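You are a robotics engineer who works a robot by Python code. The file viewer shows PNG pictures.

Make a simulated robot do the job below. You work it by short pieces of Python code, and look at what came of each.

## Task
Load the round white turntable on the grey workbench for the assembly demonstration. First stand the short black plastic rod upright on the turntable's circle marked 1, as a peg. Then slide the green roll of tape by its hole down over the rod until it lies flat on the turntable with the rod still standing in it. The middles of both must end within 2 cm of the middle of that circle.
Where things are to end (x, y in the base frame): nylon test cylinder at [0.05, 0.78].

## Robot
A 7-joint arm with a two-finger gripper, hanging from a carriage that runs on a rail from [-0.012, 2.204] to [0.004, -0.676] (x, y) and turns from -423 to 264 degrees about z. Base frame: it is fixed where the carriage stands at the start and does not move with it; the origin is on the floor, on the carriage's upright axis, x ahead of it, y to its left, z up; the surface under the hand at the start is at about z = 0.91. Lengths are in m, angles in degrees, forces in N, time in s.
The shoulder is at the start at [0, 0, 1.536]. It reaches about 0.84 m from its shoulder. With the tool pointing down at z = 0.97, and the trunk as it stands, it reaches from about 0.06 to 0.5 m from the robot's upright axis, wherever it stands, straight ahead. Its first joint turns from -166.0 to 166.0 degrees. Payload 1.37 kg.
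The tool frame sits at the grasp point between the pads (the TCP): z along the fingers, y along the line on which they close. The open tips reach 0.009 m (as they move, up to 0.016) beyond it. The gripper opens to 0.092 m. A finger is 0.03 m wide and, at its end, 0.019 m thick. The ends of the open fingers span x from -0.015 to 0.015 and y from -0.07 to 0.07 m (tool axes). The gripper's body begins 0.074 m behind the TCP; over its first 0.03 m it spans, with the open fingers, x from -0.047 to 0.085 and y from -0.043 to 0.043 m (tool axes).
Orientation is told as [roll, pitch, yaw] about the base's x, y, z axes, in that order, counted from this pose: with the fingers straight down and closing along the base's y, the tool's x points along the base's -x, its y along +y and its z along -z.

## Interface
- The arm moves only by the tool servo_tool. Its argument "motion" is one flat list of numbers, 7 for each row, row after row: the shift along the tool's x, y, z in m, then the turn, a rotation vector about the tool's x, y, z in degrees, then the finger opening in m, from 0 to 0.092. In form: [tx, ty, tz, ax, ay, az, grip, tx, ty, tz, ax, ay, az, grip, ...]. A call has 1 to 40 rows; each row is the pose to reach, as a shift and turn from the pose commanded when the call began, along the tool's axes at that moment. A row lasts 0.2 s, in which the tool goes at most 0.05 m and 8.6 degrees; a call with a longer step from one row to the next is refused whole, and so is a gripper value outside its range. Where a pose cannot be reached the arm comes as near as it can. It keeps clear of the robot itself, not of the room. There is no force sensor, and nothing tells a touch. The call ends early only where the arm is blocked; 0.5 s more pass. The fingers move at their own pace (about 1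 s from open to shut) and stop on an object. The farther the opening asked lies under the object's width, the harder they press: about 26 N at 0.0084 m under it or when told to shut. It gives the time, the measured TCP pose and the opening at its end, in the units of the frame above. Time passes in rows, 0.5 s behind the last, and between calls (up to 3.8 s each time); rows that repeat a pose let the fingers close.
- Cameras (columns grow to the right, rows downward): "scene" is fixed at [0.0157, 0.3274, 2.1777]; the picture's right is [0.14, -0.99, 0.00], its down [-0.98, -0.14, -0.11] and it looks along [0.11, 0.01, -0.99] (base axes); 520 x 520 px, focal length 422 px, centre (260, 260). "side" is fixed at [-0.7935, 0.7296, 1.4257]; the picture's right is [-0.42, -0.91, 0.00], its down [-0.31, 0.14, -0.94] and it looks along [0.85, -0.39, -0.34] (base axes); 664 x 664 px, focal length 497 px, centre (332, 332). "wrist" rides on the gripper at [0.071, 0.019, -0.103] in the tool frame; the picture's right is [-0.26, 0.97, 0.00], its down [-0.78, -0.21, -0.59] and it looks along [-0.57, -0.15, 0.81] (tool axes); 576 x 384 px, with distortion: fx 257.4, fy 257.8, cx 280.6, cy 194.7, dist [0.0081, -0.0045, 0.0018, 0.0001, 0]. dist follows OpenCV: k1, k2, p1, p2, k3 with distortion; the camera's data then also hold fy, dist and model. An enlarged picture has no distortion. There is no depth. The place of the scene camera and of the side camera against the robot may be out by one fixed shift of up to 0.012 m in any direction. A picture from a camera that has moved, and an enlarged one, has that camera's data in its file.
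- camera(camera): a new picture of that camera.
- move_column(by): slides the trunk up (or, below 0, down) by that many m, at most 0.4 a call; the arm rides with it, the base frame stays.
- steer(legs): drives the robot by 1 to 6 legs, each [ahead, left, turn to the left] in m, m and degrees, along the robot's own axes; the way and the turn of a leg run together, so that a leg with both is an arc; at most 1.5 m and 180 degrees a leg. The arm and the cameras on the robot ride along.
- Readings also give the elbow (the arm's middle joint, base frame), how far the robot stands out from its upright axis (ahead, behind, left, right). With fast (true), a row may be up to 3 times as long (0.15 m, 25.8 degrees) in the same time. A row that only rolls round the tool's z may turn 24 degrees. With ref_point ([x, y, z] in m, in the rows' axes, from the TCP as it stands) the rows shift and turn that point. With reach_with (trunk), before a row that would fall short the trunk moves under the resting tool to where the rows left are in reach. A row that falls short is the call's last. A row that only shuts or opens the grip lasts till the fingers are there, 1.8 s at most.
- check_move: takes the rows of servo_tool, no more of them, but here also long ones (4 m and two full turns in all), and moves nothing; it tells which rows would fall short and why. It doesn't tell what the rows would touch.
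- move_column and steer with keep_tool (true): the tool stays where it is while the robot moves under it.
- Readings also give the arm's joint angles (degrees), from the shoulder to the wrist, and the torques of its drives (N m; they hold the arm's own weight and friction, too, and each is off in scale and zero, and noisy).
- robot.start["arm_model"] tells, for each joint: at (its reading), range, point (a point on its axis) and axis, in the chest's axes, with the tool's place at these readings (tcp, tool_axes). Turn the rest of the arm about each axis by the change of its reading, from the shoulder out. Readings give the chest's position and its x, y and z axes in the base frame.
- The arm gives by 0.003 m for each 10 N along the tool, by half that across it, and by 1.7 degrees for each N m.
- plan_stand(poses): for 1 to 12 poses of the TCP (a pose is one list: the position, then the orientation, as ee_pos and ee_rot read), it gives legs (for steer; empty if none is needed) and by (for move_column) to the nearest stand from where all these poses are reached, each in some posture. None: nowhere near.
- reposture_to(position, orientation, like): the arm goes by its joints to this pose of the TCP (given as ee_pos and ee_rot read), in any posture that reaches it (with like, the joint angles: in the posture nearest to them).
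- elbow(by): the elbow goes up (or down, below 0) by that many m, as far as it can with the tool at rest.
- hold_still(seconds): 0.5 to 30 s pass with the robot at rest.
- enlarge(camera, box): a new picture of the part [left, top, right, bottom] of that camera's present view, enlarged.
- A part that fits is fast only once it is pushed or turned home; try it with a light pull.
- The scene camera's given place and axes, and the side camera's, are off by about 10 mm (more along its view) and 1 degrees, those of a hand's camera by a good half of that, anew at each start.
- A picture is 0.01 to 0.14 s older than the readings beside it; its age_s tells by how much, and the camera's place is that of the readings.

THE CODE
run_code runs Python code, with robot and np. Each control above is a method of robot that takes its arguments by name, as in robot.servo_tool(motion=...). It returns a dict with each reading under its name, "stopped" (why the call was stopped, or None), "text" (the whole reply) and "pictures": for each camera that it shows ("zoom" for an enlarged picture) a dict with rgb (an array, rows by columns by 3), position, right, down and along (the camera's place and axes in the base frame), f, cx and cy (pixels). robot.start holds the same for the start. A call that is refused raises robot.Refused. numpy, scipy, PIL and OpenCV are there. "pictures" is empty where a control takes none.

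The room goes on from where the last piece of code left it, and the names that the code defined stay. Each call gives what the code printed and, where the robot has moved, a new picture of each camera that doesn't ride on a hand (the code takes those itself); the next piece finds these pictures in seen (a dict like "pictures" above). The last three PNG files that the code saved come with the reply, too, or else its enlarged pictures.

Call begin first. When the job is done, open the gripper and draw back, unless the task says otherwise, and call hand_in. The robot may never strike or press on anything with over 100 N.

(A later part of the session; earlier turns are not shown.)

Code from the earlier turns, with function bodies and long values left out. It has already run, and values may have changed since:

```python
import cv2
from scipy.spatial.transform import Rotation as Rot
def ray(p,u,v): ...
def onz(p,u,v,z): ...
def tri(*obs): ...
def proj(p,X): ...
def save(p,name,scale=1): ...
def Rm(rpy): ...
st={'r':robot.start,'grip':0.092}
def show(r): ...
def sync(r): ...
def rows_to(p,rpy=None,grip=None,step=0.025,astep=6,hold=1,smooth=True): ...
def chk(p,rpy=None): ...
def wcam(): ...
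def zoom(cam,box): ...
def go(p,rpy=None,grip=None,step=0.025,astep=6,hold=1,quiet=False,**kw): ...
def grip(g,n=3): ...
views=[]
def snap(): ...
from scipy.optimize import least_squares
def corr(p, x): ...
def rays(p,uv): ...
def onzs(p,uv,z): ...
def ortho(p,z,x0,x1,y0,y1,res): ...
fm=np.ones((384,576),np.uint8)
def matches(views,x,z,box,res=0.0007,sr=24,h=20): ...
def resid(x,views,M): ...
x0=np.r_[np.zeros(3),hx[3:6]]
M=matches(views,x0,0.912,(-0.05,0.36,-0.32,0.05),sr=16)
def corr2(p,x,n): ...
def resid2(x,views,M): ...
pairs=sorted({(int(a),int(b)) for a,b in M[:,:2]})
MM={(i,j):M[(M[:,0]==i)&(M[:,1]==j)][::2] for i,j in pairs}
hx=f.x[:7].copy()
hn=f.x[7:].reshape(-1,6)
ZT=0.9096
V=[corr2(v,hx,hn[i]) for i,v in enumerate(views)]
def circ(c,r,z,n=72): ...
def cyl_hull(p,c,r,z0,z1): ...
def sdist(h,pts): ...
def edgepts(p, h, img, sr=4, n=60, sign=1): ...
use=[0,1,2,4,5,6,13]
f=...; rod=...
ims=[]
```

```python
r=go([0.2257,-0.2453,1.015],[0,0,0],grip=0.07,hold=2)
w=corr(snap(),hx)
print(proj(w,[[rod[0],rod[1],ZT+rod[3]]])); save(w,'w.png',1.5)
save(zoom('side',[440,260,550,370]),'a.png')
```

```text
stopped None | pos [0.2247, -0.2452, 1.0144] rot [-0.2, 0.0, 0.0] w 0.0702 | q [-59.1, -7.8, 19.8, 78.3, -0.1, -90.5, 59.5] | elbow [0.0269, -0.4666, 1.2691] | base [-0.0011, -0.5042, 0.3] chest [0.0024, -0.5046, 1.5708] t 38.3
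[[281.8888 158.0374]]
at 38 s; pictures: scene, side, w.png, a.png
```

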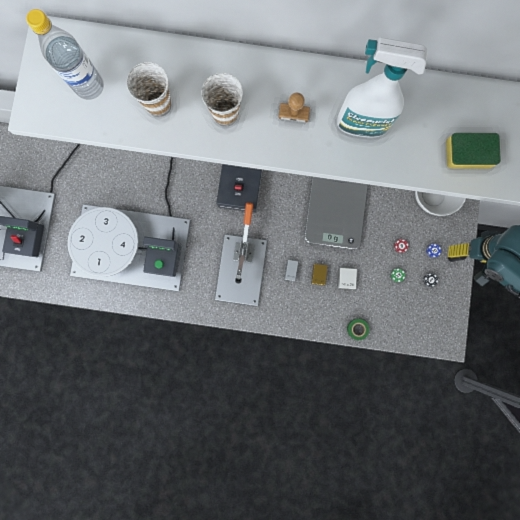

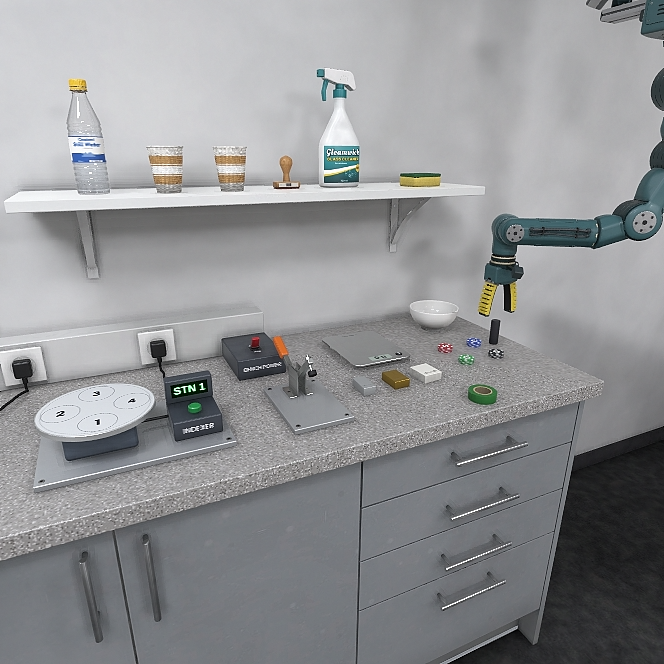

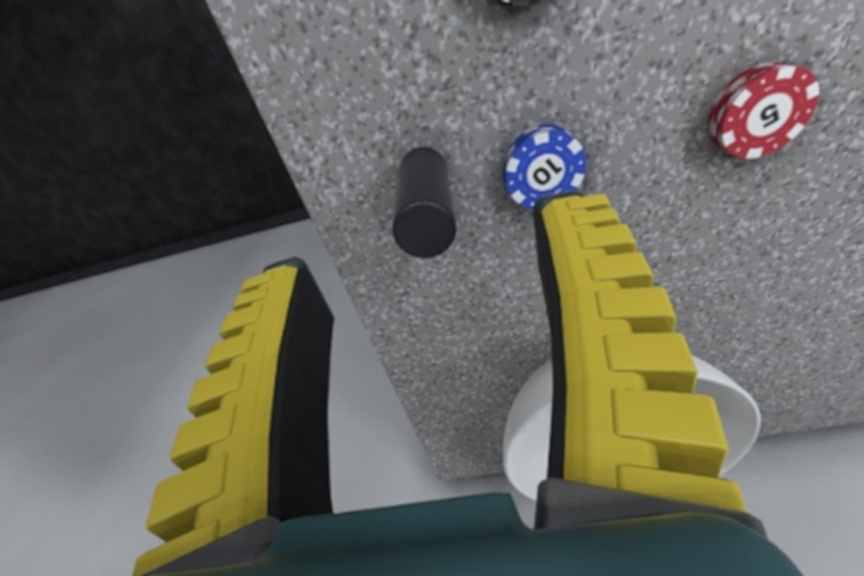

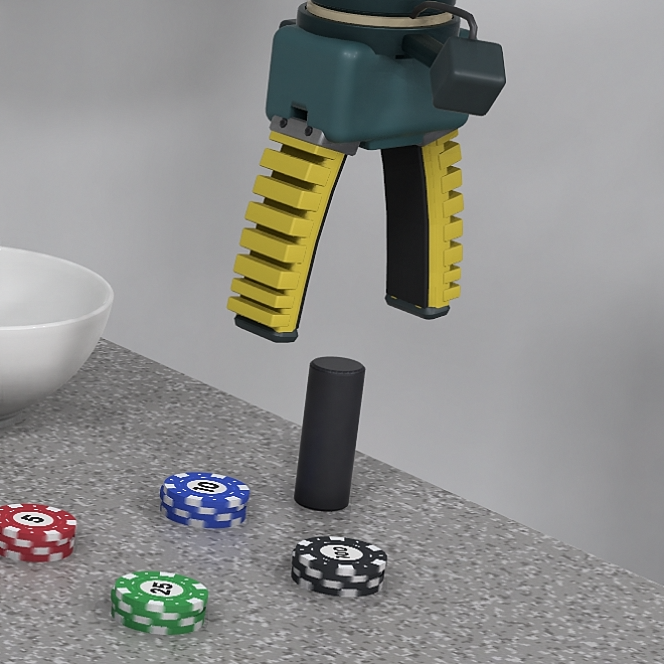

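```python
grip(0.024)
w=corr(snap(),hx); save(w,'w.png',1.5); w24=w
save(zoom('side',[440,260,550,370]),'a.png')
grip(0.055)
```

```text
stopped None | pos [0.2248, -0.2452, 1.0143] rot [-0.2, 0.0, 0.0] w 0.0253 | q [-59.1, -7.7, 19.8, 78.3, -0.1, -90.5, 59.6] | elbow [0.0269, -0.4666, 1.2691] | base [-0.0011, -0.5042, 0.3] chest [0.0024, -0.5046, 1.5708] t 39.7
stopped None | pos [0.2248, -0.2452, 1.0143] rot [-0.2, 0.0, 0.0] w 0.056 | q [-59.1, -7.7, 19.8, 78.3, -0.1, -90.5, 59.6] | elbow [0.0269, -0.4666, 1.2691] | base [-0.0011, -0.5042, 0.3] chest [0.0024, -0.5046, 1.5708] t 40.9
at 41 s; pictures: scene, side, w.png, a.png
```

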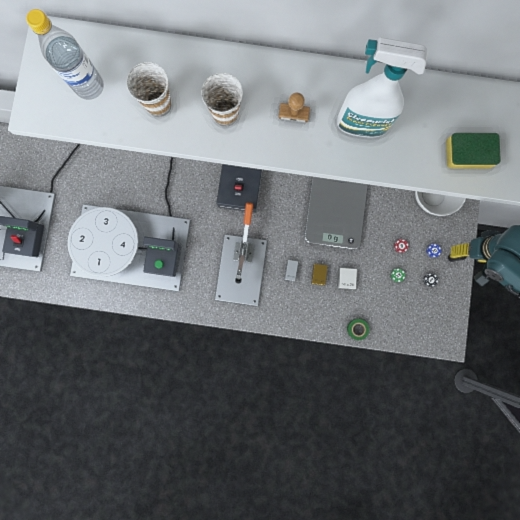

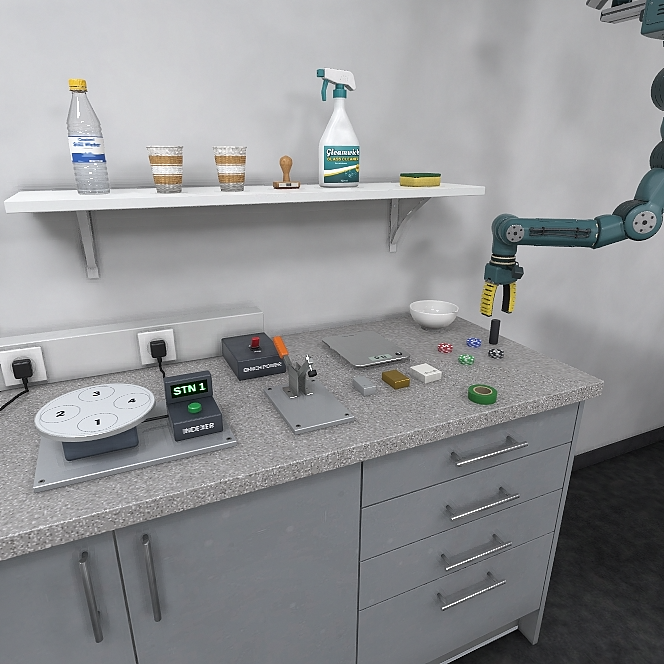

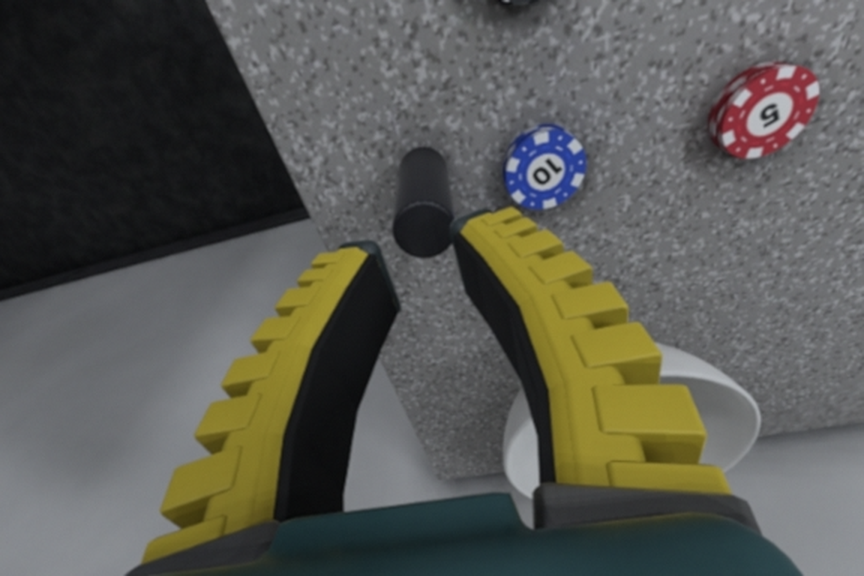

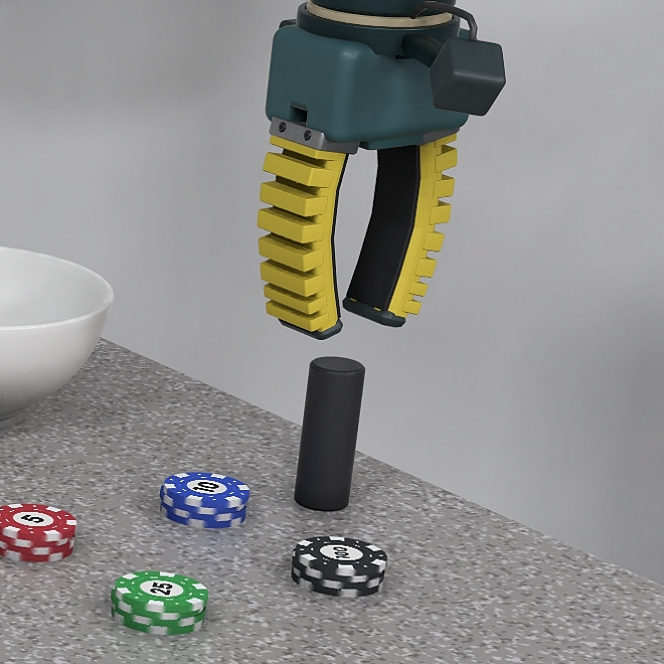

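```python
r=go([0.2262,-0.2453,0.974],[0,0,0],step=0.012,hold=2)
save(zoom('side',[455,280,535,360]),'a.png')
r=robot.servo_tool(motion=[x for g in (0.045,0.036,0.030,0.024,0.018,0.018,0.018) for x in (0,0,0,0,0,0,g)]); st['grip']=0.018; st['r']=r; show(r)
wg=corr(snap(),hx); save(wg,'w.png',1.5)
save(zoom('side',[455,280,535,360]),'b.png')
```

```text
stopped None | pos [0.2251, -0.2466, 0.9723] rot [-0.2, 0.0, 0.0] w 0.056 | q [-59.1, -4.8, 15.7, 71.7, -0.1, -82.8, 59.5] | elbow [0.0273, -0.4621, 1.2675] | base [-0.0011, -0.5042, 0.3] chest [0.0024, -0.5046, 1.5708] t 42.6
stopped None | pos [0.2251, -0.2466, 0.9724] rot [-0.2, -0.1, 0.0] w 0.0207 | q [-59.1, -4.8, 15.7, 71.7, -0.1, -82.8, 59.5] | elbow [0.0273, -0.4621, 1.2675] | base [-0.0011, -0.5042, 0.3] chest [0.0024, -0.5046, 1.5708] t 45.2
at 45 s; pictures: scene, side, a.png, w.png, b.png
```

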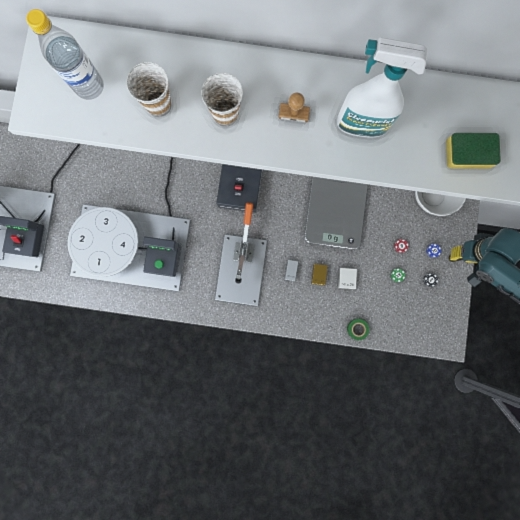

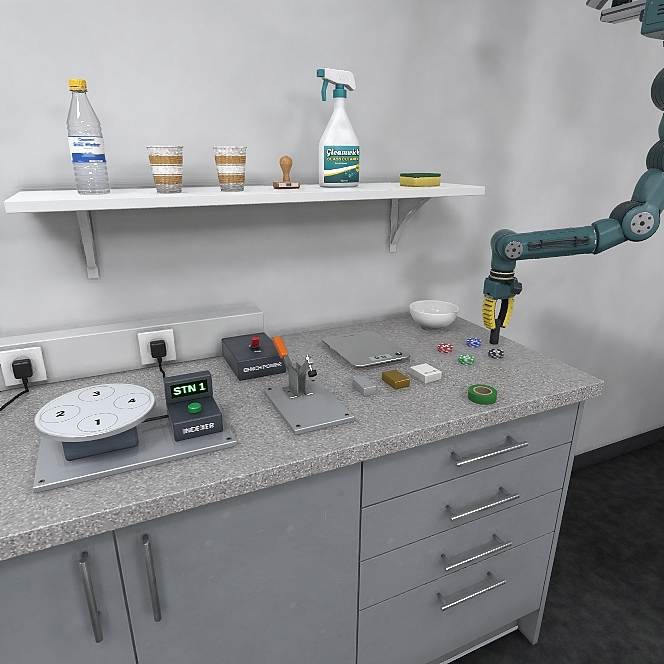

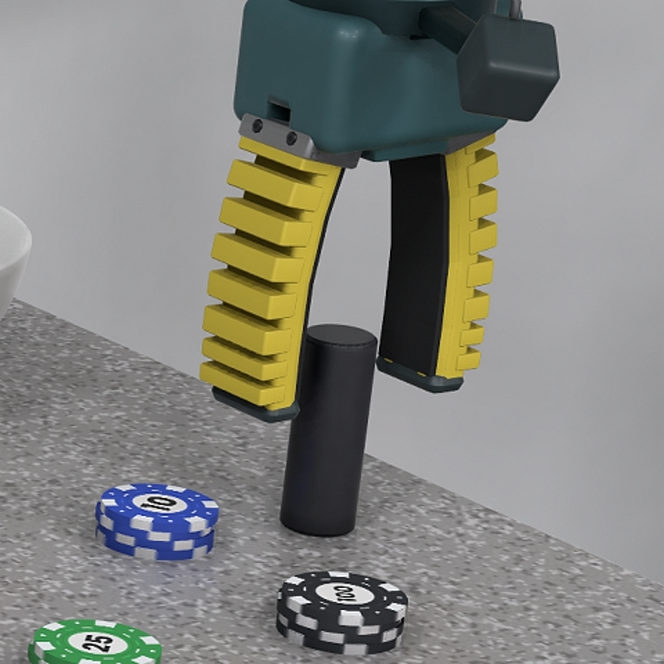

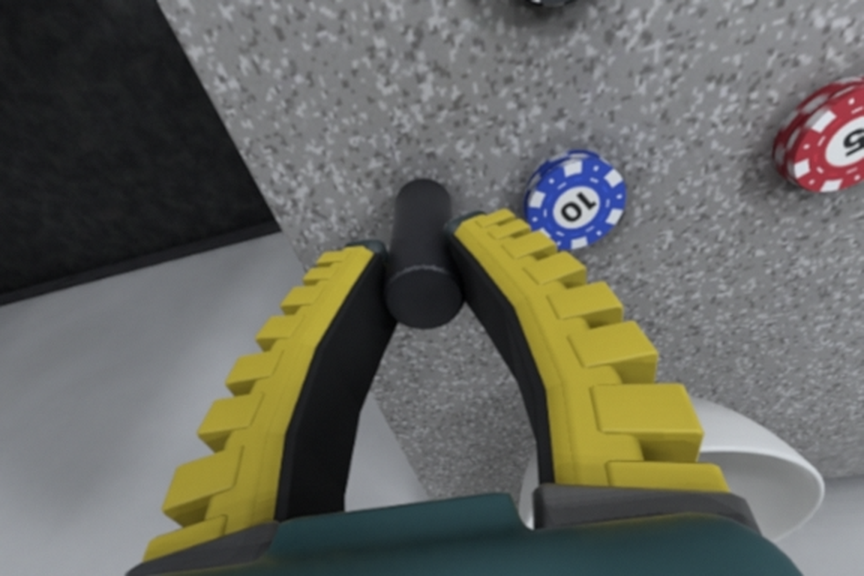

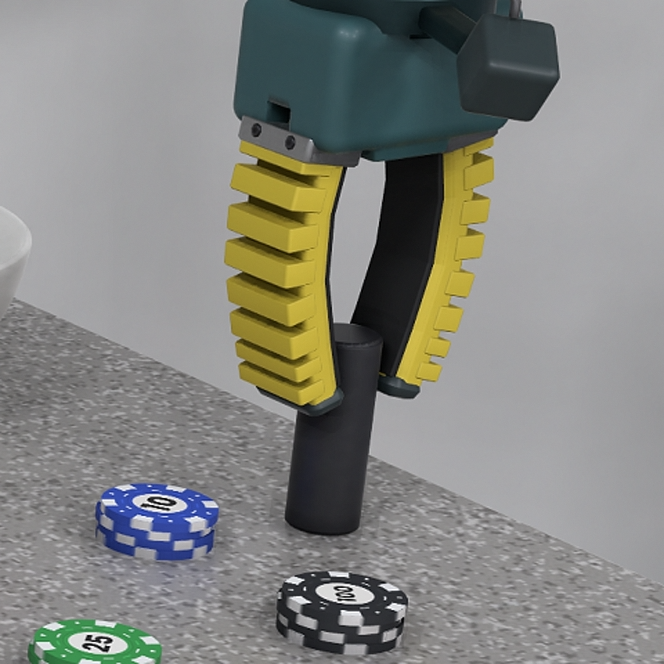

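```python
r=go([0.2262,-0.2453,1.01],step=0.012,hold=2)
save(zoom('side',[455,270,535,350]),'a.png')
r=go([0.15,-0.23,1.05],step=0.02,hold=1)
r=go([0.05,-0.20,1.10],step=0.02,hold=2)
wl=corr(snap(),hx); save(wl,'w.png',1.5)
```

```text
stopped None | pos [0.2265, -0.2468, 1.0083] rot [-0.2, -0.1, 0.0] w 0.0207 | q [-59.0, -8.0, 19.6, 77.7, -0.1, -89.5, 59.4] | elbow [0.0255, -0.4674, 1.2695] | base [-0.0011, -0.5042, 0.3] chest [0.0024, -0.5046, 1.5708] t 46.9
stopped None | pos [0.1489, -0.2305, 1.0475] rot [-0.2, -0.3, 0.0] w 0.0207 | q [-72.8, -16.7, 24.7, 88.7, -0.2, -96.9, 73.2] | elbow [0.0047, -0.4933, 1.2709] | base [-0.0011, -0.5042, 0.3] chest [0.0024, -0.5046, 1.5708] t 48.6
stopped None | pos [0.0491, -0.2022, 1.1009] rot [-0.2, -0.2, -0.1] w 0.0207 | q [-92.2, -19.3, 30.1, 95.2, -0.1, -106.1, 92.7] | elbow [0.002, -0.4893, 1.2744] | base [-0.0011, -0.5042, 0.3] chest [0.0024, -0.5047, 1.5708] t 50.7
at 51 s; pictures: scene, side, a.png, w.png
```

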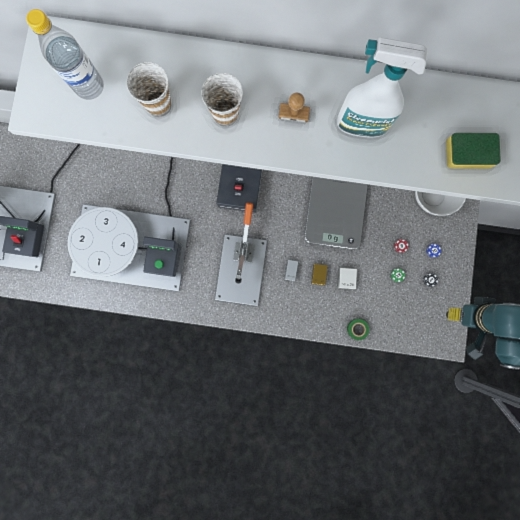

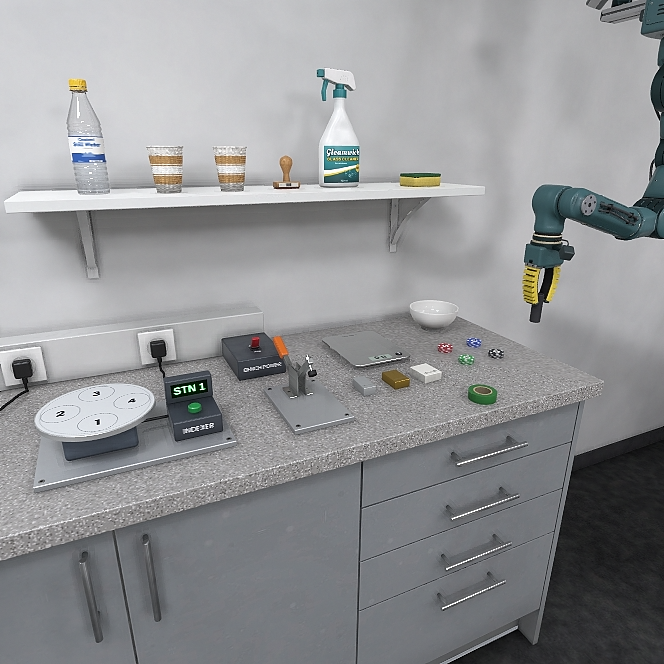

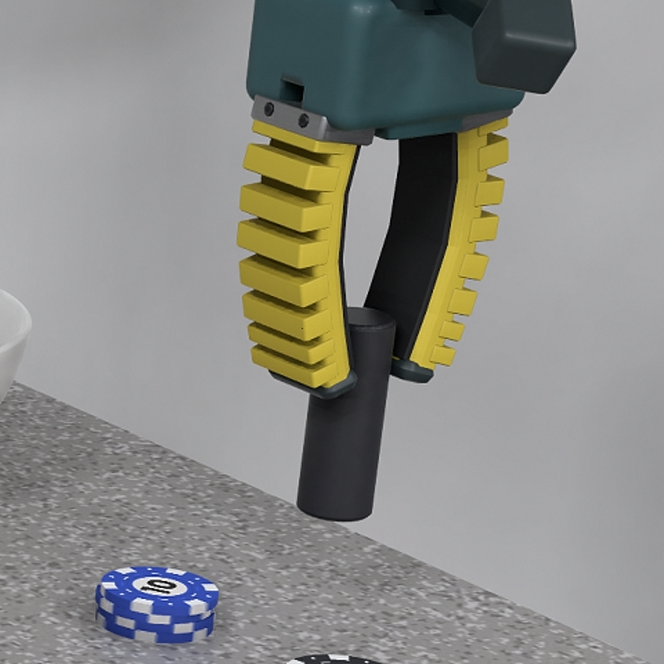

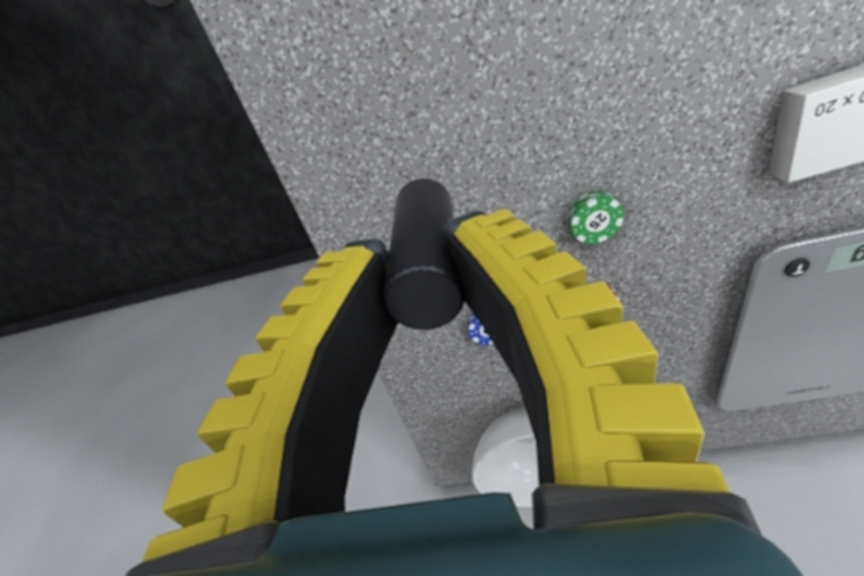

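```python
r=robot.steer(legs=[[0,0.5,0]]); show(r); sync(r)
if not r['stopped']:
    r=robot.steer(legs=[[0,0.47,0]]); show(r); sync(r)
t0=snap(); save(t0,'w.png',1.5)
```

```text
stopped None | pos [0.0479, 0.3092, 1.098] rot [-0.2, -0.2, -0.3] w 0.0207 | q [-92.2, -19.3, 30.0, 95.2, 0.0, -106.2, 92.6] | elbow [-0.001, 0.0193, 1.2738] | base [-0.0003, 0.0092, 0.2] chest [-0.0009, 0.0056, 1.5695] t 53.8
stopped None | pos [0.0431, 0.7875, 1.1] rot [-0.2, -0.1, 0.3] w 0.0207 | q [-92.2, -19.2, 30.0, 95.1, 0.0, -106.2, 92.6] | elbow [-0.0031, 0.4954, 1.2726] | base [-0.0084, 0.4834, 0.4] chest [-0.0028, 0.4823, 1.5701] t 56.5
at 56 s; pictures: scene, side, w.png
```

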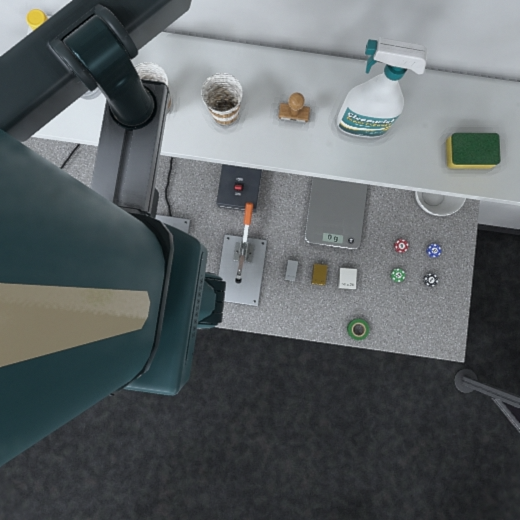

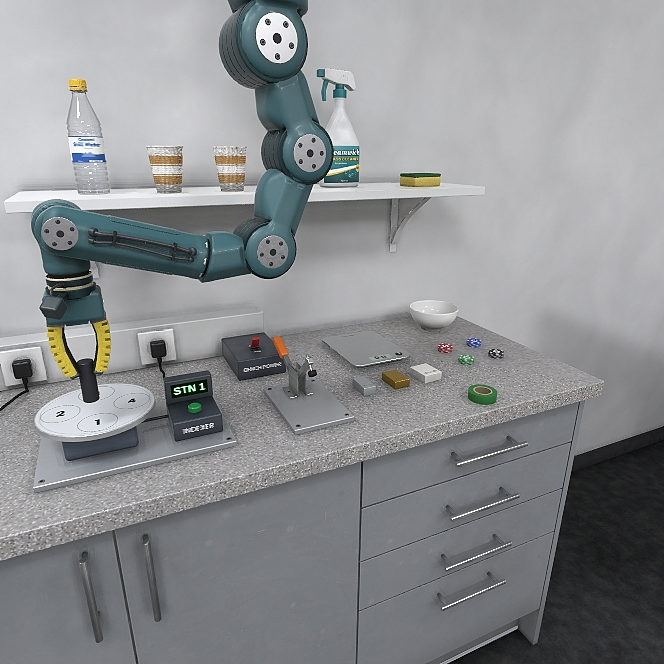

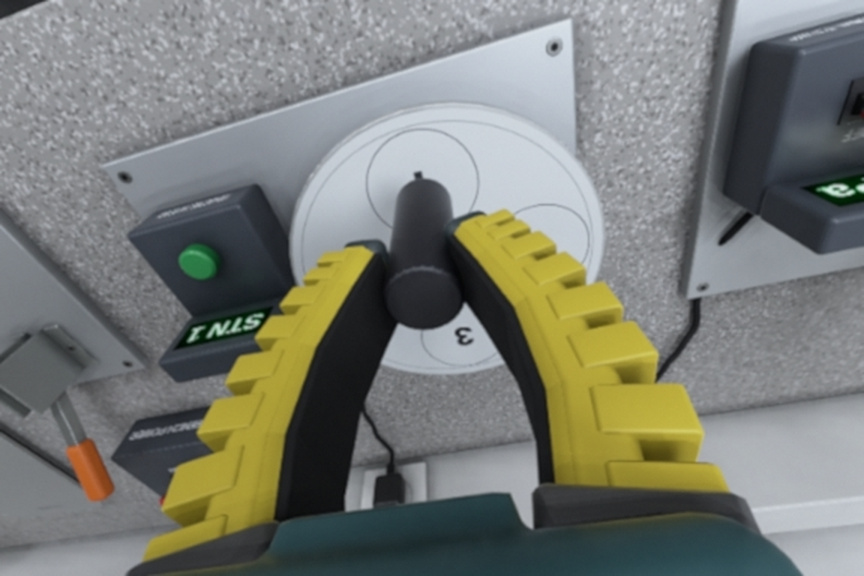

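```python
tv=[t0]
for p,rpy in [([0.14,0.78,1.09],[0,0,0]),([0.10,0.85,1.09],[0,0,40]),([0.05,0.86,1.08],[0,0,90]),([0.10,0.74,1.10],[0,0,-40]),([0.11,0.78,1.07],[0,0,0])]:
    r=go(p,rpy,step=0.02,astep=6,hold=2)
    if r['stopped']: break
    tv.append(snap())
im=np.vstack([np.hstack([v['rgb'] for v in tv[i:i+2]]) for i in range(0,6,2)]); save(im,'m.png')
```

```text
stopped None | pos [0.1393, 0.7801, 1.0896] rot [-0.1, 0.0, 0.3] w 0.0207 | q [-74.2, -14.7, 29.0, 89.8, -0.1, -104.2, 74.6] | elbow [0.0055, 0.5159, 1.2781] | base [-0.0084, 0.4834, 0.4] chest [-0.0028, 0.4819, 1.5701] t 58.3
stopped None | pos [0.0985, 0.8492, 1.0898] rot [-0.1, 0.2, 40.0] w 0.0207 | q [-83.0, -3.9, 27.2, 79.0, 0.1, -102.5, 43.6] | elbow [0.0057, 0.5669, 1.2863] | base [-0.0084, 0.4834, 0.4] chest [-0.0028, 0.4819, 1.5701] t 60.6
stopped None | pos [0.0479, 0.8595, 1.0795] rot [0.0, 0.1, 89.8] w 0.0207 | q [-90.8, -4.1, 26.7, 77.8, 0.1, -100.4, 1.6] | elbow [-0.0052, 0.5661, 1.2827] | base [-0.0084, 0.4834, 0.4] chest [-0.0028, 0.4818, 1.5701] t 63.4
stopped None | pos [0.0994, 0.7388, 1.1002] rot [0.0, 0.0, -40.3] w 0.0207 | q [-80.3, -27.3, 33.0, 99.6, 0.0, -105.2, 121.1] | elbow [-0.0061, 0.4622, 1.2785] | base [-0.0084, 0.4834, 0.4] chest [-0.0028, 0.4819, 1.5701] t 68.7
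stopped None | pos [0.1078, 0.7797, 1.0705] rot [-0.2, 0.1, -0.3] w 0.0207 | q [-79.6, -18.0, 29.8, 88.3, 0.1, -100.2, 80.4] | elbow [0.0, 0.503, 1.2773] | base [-0.0084, 0.4834, 0.4] chest [-0.0028, 0.4819, 1.5701] t 71.0
at 71 s; pictures: scene, side, m.png
```

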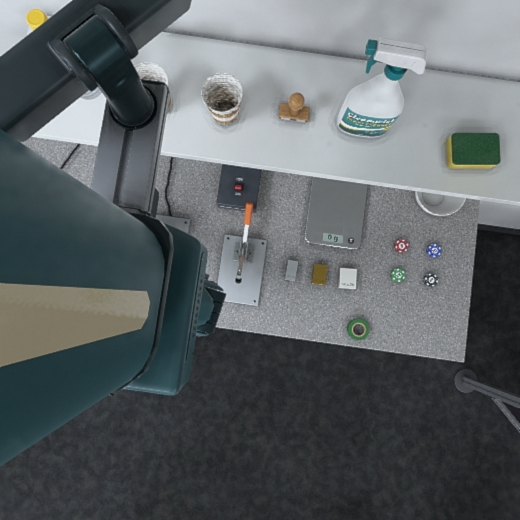

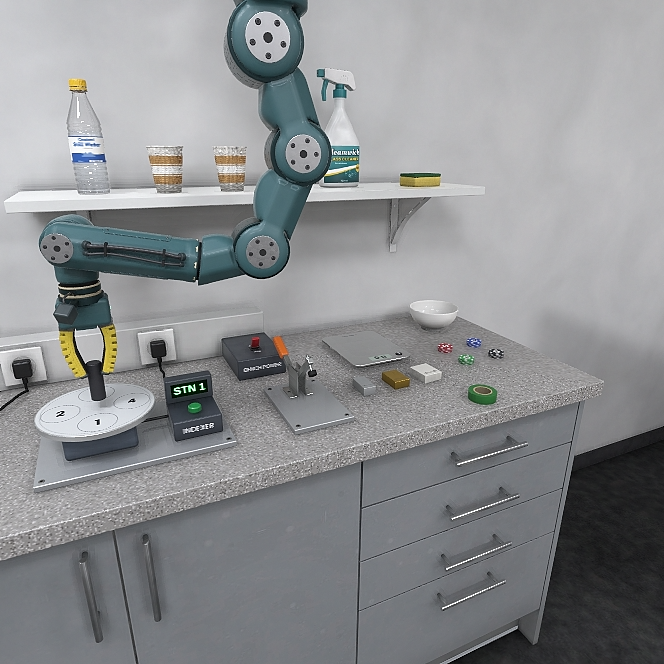

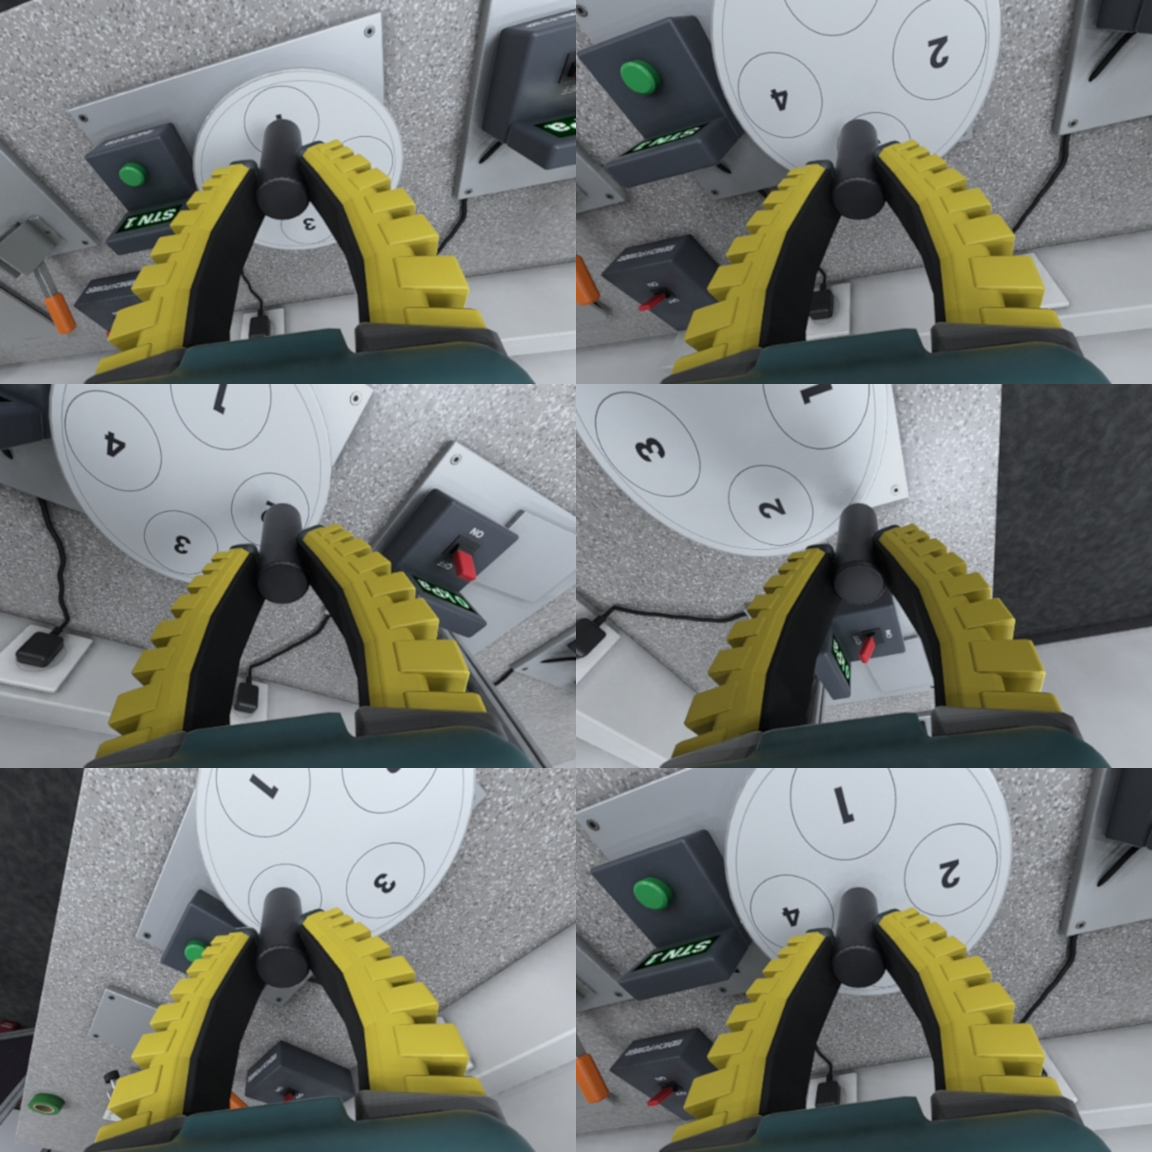

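```python
TV=[corr(v,hx) for v in tv]
c1=tri((TV[2],221,13),(TV[3],241,10),(TV[4],264,18),(TV[5],268,37)); print(c1)
c2=tri((TV[1],362,52),(TV[3],196,123),(TV[5],374,106)); print(c2)
c3=tri((TV[0],310,224),(TV[2],182,160),(TV[3],75,65),(TV[4],385,115)); print(c3)
c4=tri((TV[1],204,98),(TV[2],115,60),(TV[5],215,148)); print(c4)
def tt_c(x,k): 
    a=x[4]+np.pi-k*np.pi/2; return np.array([x[0]+x[3]*np.cos(a),x[1]+x[3]*np.sin(a)])
cc=np.mean([c[0] for c in (c1,c2,c3,c4)],0)
tt=np.array([cc[0],cc[1],cc[2],0.06,0,0.032])
def ridge(p,c,r,z,sr=4):
    P=proj(p,circ(c,r,z)); Pn=proj(p,circ(c,r+0.001,z)); N=Pn-P; N/=np.linalg.norm(N,axis=1)[:,None]
    g=p['rgb'].mean(2).astype(np.float32)
    ss=np.arange(-sr,sr+0.01,0.25); Q=(P[:,None]+ss[None,:,None]*N[:,None]).astype(np.float32)
    I=cv2.remap(cv2.GaussianBlur(g,(0,0),0.6),Q[...,0],Q[...,1],cv2.INTER_CUBIC); k=I.argmin(1)
    ok=(k>2)&(k<len(ss)-3)&(I.min(1)>100)&(np.minimum(I[:,0],I[:,-1])>I.min(1)+10)&(np.minimum(I[:,0],I[:,-1])>140)
    return Q[np.arange(len(P)),k][ok]
for it in range(3):
    E=[(i,k,ridge(TV[i],tt_c(tt,k),tt[5],tt[2],5 if it==0 else 3)) for i in range(6) for k in range(4)]
    E=[e for e in E if len(e[2])>10]
    f=least_squares(lambda x:np.concatenate([np.linalg.norm(onzs(TV[i],e,x[2])[:,:2]-tt_c(x,k),axis=1)-x[5] for i,k,e in E])*1000,tt,loss='soft_l1',f_scale=0.5,x_scale=0.001)
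    tt=f.x; print(tt,np.median(np.abs(f.fun)),len(f.fun))
print('c1',tt_c(tt,0))
def fitc(P):
    A=np.c_[2*P[:,:2],np.ones(len(P))]; s=np.linalg.lstsq(A,(P[:,:2]**2).sum(1),rcond=None)[0]; return s[:2],np.sqrt(s[2]+s[:2]@s[:2])
for i,k,e in E:
    if k==0: print(i,len(e),fitc(onzs(TV[i],e,tt[2])))
```

```text
(array([0.0528, 0.7863, 0.9957]), [0.0011, 0.0005, 0.0008, 0.0015])
(array([0.1106, 0.8444, 0.9903]), [0.0003, 0.0012, 0.0009])
(array([0.1713, 0.7859, 0.9883]), [0.0008, 0.001, 0.0006, 0.0008])
(array([0.1106, 0.7265, 0.9909]), [0.0006, 0.0001, 0.0007])
[0.111  0.7856 0.9915 0.0587 0.0035 0.0311] 0.4218206616941993 972
[0.1105 0.7857 0.9931 0.0581 0.0036 0.0307] 0.35689904577805576 1001
[0.1103 0.7857 0.9938 0.0578 0.0034 0.0306] 0.34428334703608465 975
c1 [0.0525 0.7855]
0 26 (array([0.049 , 0.7856]), np.float64(0.030726180308181767))
1 25 (array([0.0525, 0.7858]), np.float64(0.030621609657023763))
2 39 (array([0.0526, 0.785 ]), np.float64(0.030551332622667175))
3 39 (array([0.0526, 0.7849]), np.float64(0.030641214422762544))
4 43 (array([0.0528, 0.7859]), np.float64(0.03056037414130963))
5 51 (array([0.0512, 0.7857]), np.float64(0.030751550984301573))
at 71 s; pictures: none, as the robot has not moved
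```

```python
Mt=matches(tv,hx,ZT,(-0.1,0.42,0.45,1.1),res=0.0008,sr=12,h=16)
print(len(Mt),{(i,j):int(((Mt[:,0]==i)&(Mt[:,1]==j)).sum()) for i in range(6) for j in range(i+1,6)})
def pixres(p,e,c,r,z):
    P=onzs(p,e,z); d=P[:,:2]-c; n=np.linalg.norm(d,axis=1,keepdims=True); u=d/n
    Q=np.c_[c+u*r,np.full(len(P),z)]; a=proj(p,Q); b=proj(p,Q+np.c_[-u[:,1],u[:,0],0*n]*1e-4)-a; b/=np.linalg.norm(b,axis=1,keepdims=True)
    return (e-a)[:,0]*b[:,1]-(e-a)[:,1]*b[:,0]
prs=sorted({(int(a),int(b)) for a,b in Mt[:,:2]}); MT={(i,j):Mt[(Mt[:,0]==i)&(Mt[:,1]==j)] for i,j in prs}
def res3(x):
    n=x[7:].reshape(-1,6); W=[corr2(v,hx,n[i]) for i,v in enumerate(tv)]
    out=[pixres(W[i],e,tt_c(x,k),x[5],x[2])/0.5 for i,k,e in E]
    for (i,j),m in MT.items(): out.append((proj(W[j],onzs(W[i],m[:,2:4],x[6]))-m[:,4:6]).ravel()/0.5)
    return np.concatenate(out+[(n[:,:3]/0.0007).ravel(),(n[:,3:]/0.0015).ravel()])
f=least_squares(res3,np.r_[tt,ZT,np.zeros(36)],loss='soft_l1',f_scale=2,x_scale=0.001,max_nfev=30)
print(f.x[:7],np.median(np.abs(f.fun)),np.sqrt(np.diag(np.linalg.inv(f.jac.T@f.jac)))[:7]); print(f.x[7:].reshape(-1,6)); print(tt_c(f.x,0))
tt2=f.x[:7].copy()
```

```text
260 {(0, 1): 25, (0, 2): 17, (0, 3): 5, (0, 4): 23, (0, 5): 37, (1, 2): 11, (1, 3): 2, (1, 4): 20, (1, 5): 42, (2, 3): 8, (2, 4): 2, (2, 5): 23, (3, 4): 16, (3, 5): 12, (4, 5): 17}
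[0.1121 0.7852 0.9872 0.0599 0.0035 0.0317 0.9151] 0.28913330678108196 [0.0009 0.0004 0.0024 0.0007 0.0007 0.0004 0.0033]
[[ 0.0014  0.0001 -0.0003 -0.0007 -0.0024 -0.0005]
 [ 0.0003 -0.0005  0.0006  0.0007 -0.0011  0.0004]
 [-0.001   0.0012  0.0008 -0.      0.0009 -0.0011]
 [-0.0012  0.0004 -0.0007 -0.0028 -0.0005  0.0006]
 [ 0.     -0.0007  0.0006  0.0016  0.0026  0.    ]
 [ 0.0004 -0.0003 -0.0011 -0.0003 -0.0023  0.0002]]
[0.0523 0.785 ]
at 71 s; pictures: none, as the robot has not moved
```

```python
C1=np.array([0.0523,0.785]); ZP=0.9872
r=go([C1[0],C1[1],1.07],[0,0,0],step=0.015,hold=1)
r=go([C1[0],C1[1],1.061],[0,0,0],step=0.005,hold=2)
w=corr(snap(),hx); zs=zoom('side',[45,335,155,445]); save(zs,'a.png')
zw=zoom('wrist',[190,60,380,250]); zw=corr(zw,hx)
tp=np.array(r['ee_pos'])
def draw(p,curves,scale=1):
    im=cv2.resize(p['rgb'],None,fx=scale,fy=scale,interpolation=cv2.INTER_CUBIC).copy()
    for P,col in curves:
        uv=(proj(p,P)+0.5)*scale-0.5
        for a in uv: cv2.circle(im,(int(round(a[0])),int(round(a[1]))),1,col,-1)
    return im
save(draw(zw,[(circ(tp,0.012,tp[2]-0.0628,36),(255,0,0)),(circ(tp,0.012,tp[2]+0.007,36),(255,0,0)),(circ(C1,0.0317,ZP,36),(0,0,255))],2),'w.png')
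print(zw['rgb'].shape)
```

```text
stopped None | pos [0.0505, 0.784, 1.0689] rot [-0.2, 0.0, -0.3] w 0.0207 | q [-90.7, -20.3, 30.2, 90.0, 0.0, -100.0, 91.6] | elbow [-0.0016, 0.4889, 1.2758] | base [-0.0084, 0.4834, 0.4] chest [-0.0029, 0.4819, 1.5701] t 72.5
stopped None | pos [0.0503, 0.7838, 1.0602] rot [-0.2, 0.1, -0.4] w 0.0207 | q [-90.6, -19.9, 29.3, 88.9, 0.1, -98.4, 91.5] | elbow [-0.0019, 0.4907, 1.2769] | base [-0.0084, 0.4834, 0.4] chest [-0.0028, 0.4819, 1.5701] t 73.4
(384, 576, 3)
at 73 s; pictures: scene, side, a.png, w.png
```

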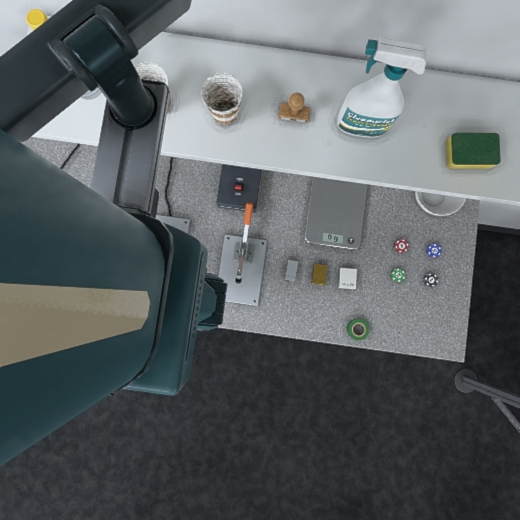

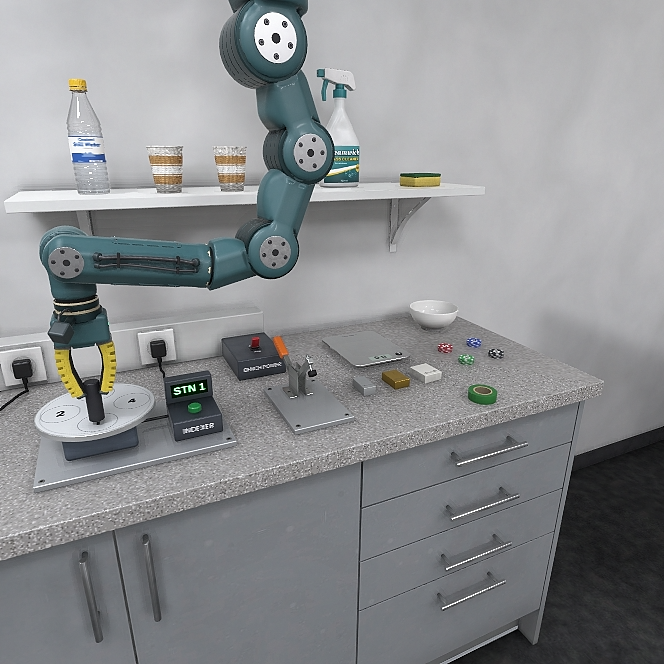

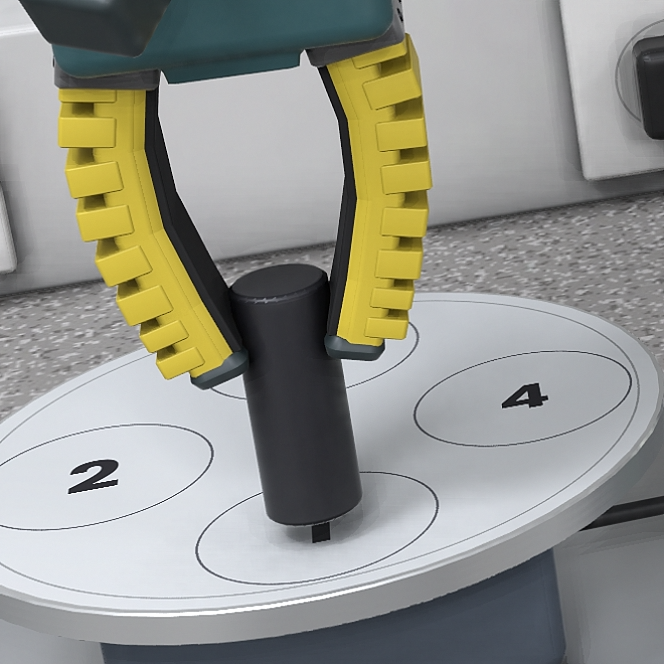

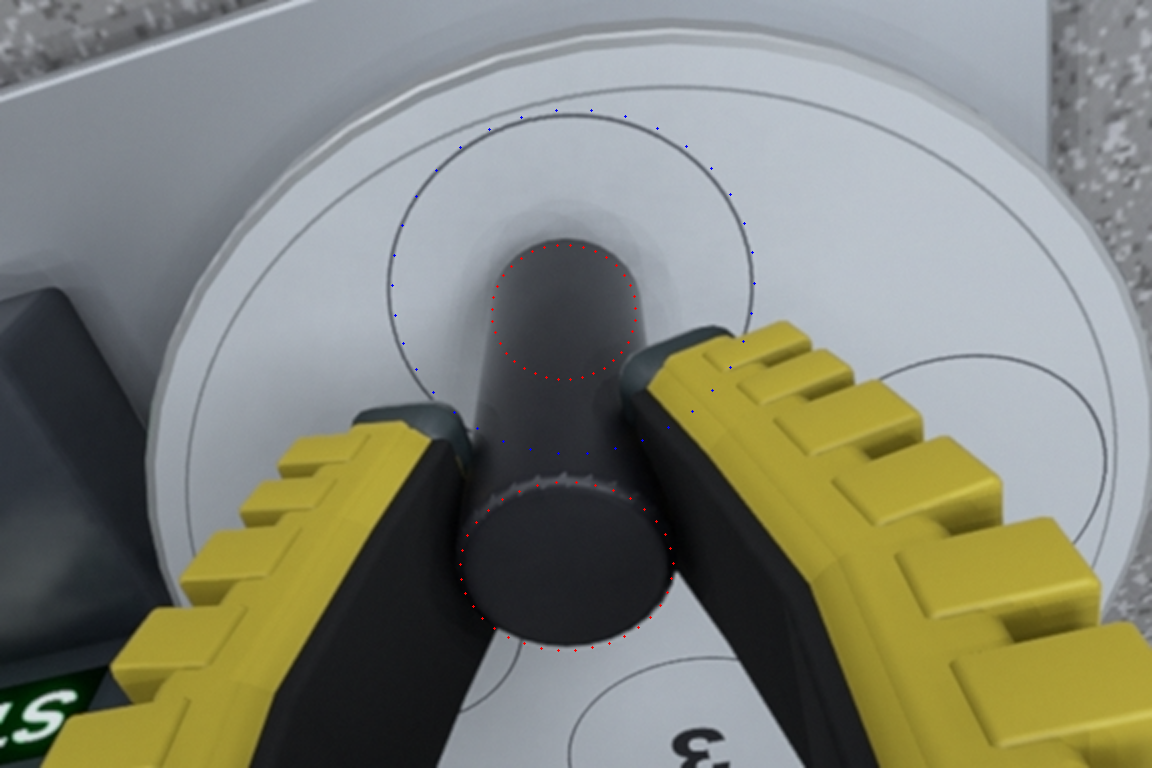

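```python
ims=[]
def foot(z):
    # lowest dark row of the rod in the side zoom
    g=z['rgb'].mean(2); col=g[:,300:335].mean(1); 
    d=np.where(col[400:600]>130)[0]; return 400+d[0]
for z in (1.057,1.0545,1.053,1.0515):
    r=go([C1[0]+0.002,C1[1]+0.0008,z],[0,0,0],step=0.003,hold=2)
    zz=zoom('side',[45,335,155,445]); ims.append(cv2.resize(zz['rgb'][270:600,180:450],None,fx=1.5,fy=1.5)); print(r['joint torques'])
save(np.vstack([np.hstack(ims[:2]),np.hstack(ims[2:])]),'m.png')
```

```text
stopped None | pos [0.0527, 0.7845, 1.0578] rot [-0.2, 0.2, -0.4] w 0.0207 | q [-90.1, -19.7, 29.1, 88.5, 0.2, -98.1, 91.1] | elbow [-0.0061, 0.491, 1.273] | base [-0.0084, 0.4834, 0.4] chest [-0.0028, 0.4819, 1.5701] t 74.3
[0.12, 5.29, 13.93, 5.34, -1.29, 0.02, 0.05]
stopped None | pos [0.0526, 0.7853, 1.0555] rot [-0.2, 0.1, -0.4] w 0.0207 | q [-90.2, -19.6, 28.9, 88.3, 0.1, -97.7, 91.1] | elbow [-0.0061, 0.491, 1.273] | base [-0.0084, 0.4834, 0.4] chest [-0.0028, 0.4819, 1.5701] t 75.0
[0.28, 5.42, 13.87, 5.33, -1.3, 0.01, 0.0]
stopped None | pos [0.0515, 0.7854, 1.0533] rot [-0.2, 0.1, -0.4] w 0.0207 | q [-90.2, -19.5, 28.7, 88.0, 0.1, -97.3, 91.1] | elbow [-0.0061, 0.491, 1.273] | base [-0.0084, 0.4834, 0.4] chest [-0.0028, 0.4819, 1.5701] t 75.7
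[0.25, 5.41, 13.9, 5.37, -1.29, 0.02, 0.0]
stopped None | pos [0.0531, 0.7845, 1.0511] rot [-0.2, 0.1, -0.4] w 0.0207 | q [-90.2, -19.4, 28.5, 87.7, 0.1, -97.0, 91.1] | elbow [-0.0024, 0.4917, 1.2733] | base [-0.0084, 0.4834, 0.4] chest [-0.0028, 0.4819, 1.5701] t 76.4
[0.19, 5.52, 13.83, 5.25, -1.28, -0.01, 0.0]
at 76 s; pictures: scene, side, m.png
```

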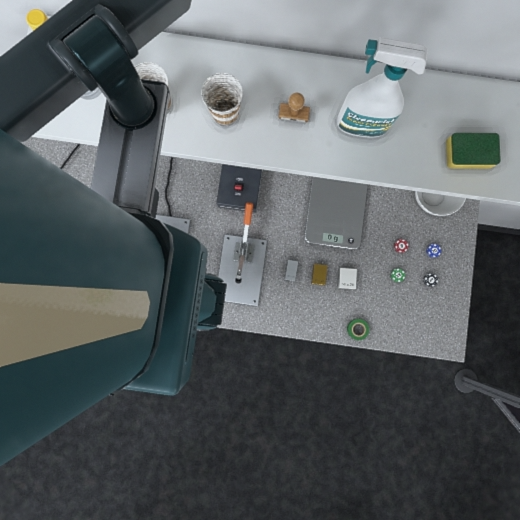

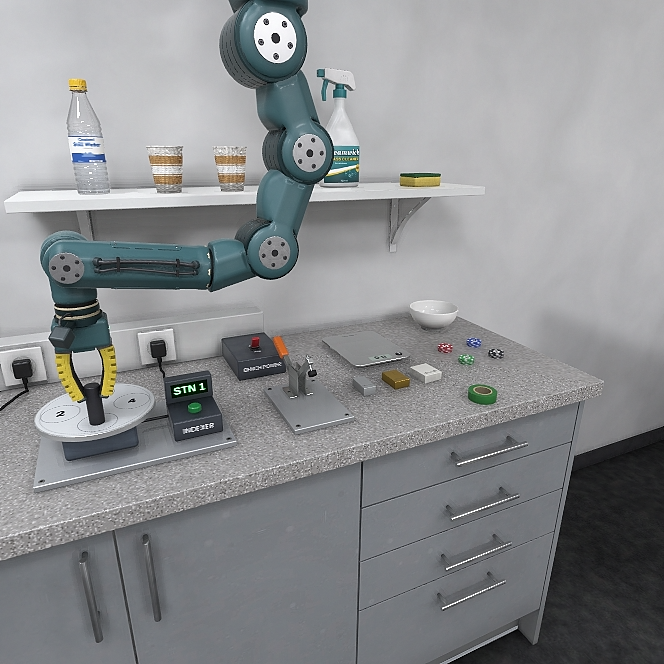

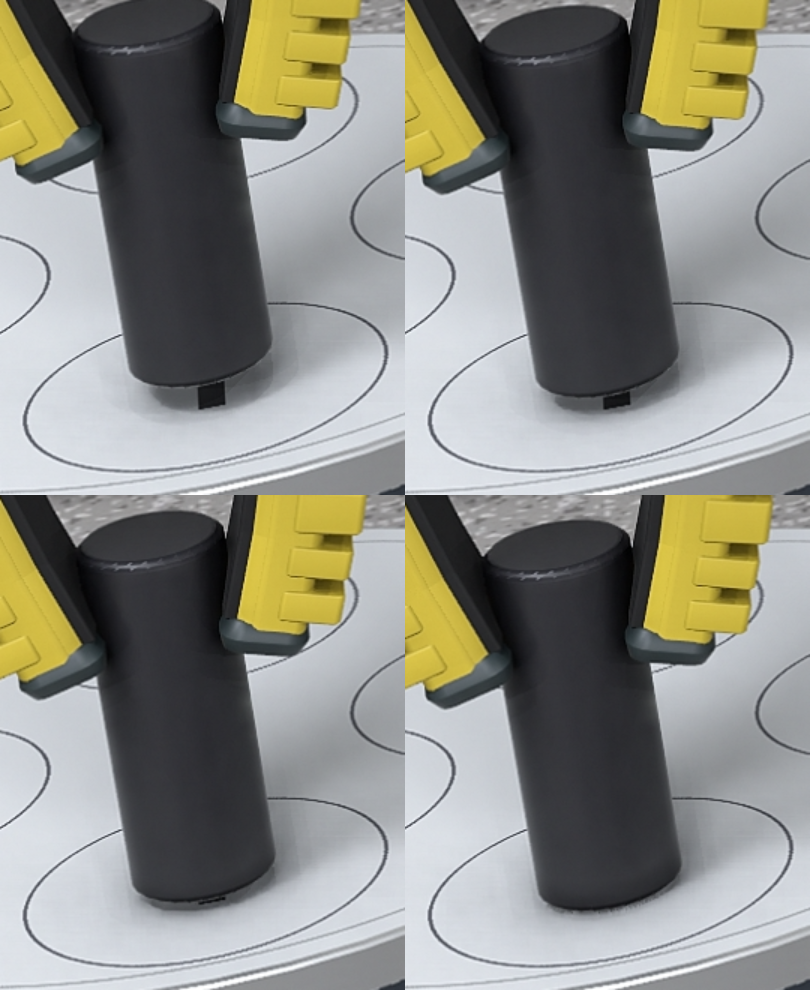

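```python
ims=[ims[-1]]
for z in (1.0505,1.0497):
    r=go([C1[0]+0.002,C1[1]+0.0008,z],[0,0,0],step=0.003,hold=2)
    zz=zoom('side',[45,335,155,445]); ims.append(cv2.resize(zz['rgb'][270:600,180:450],None,fx=1.5,fy=1.5)); print(r['joint torques'])
save(np.hstack(ims),'m.png')
```

```text
stopped None | pos [0.053, 0.7848, 1.0518] rot [-0.1, 0.2, -0.4] w 0.0207 | q [-90.2, -19.3, 28.5, 87.6, 0.2, -96.8, 91.1] | elbow [-0.0024, 0.4917, 1.2733] | base [-0.0084, 0.4834, 0.4] chest [-0.0029, 0.4819, 1.5702] t 77.1
[0.22, 5.11, 12.74, 4.87, -1.17, 0.11, 0.02]
stopped None | pos [0.0529, 0.7858, 1.0511] rot [-0.1, 0.2, -0.4] w 0.0212 | q [-90.0, -19.2, 28.5, 87.6, 0.2, -96.8, 90.9] | elbow [-0.0024, 0.4917, 1.2733] | base [-0.0084, 0.4834, 0.4] chest [-0.0029, 0.4819, 1.5701] t 77.8
[0.39, 5.06, 12.47, 4.53, -1.28, 0.15, 0.01]
at 78 s; pictures: scene, side, m.png
```

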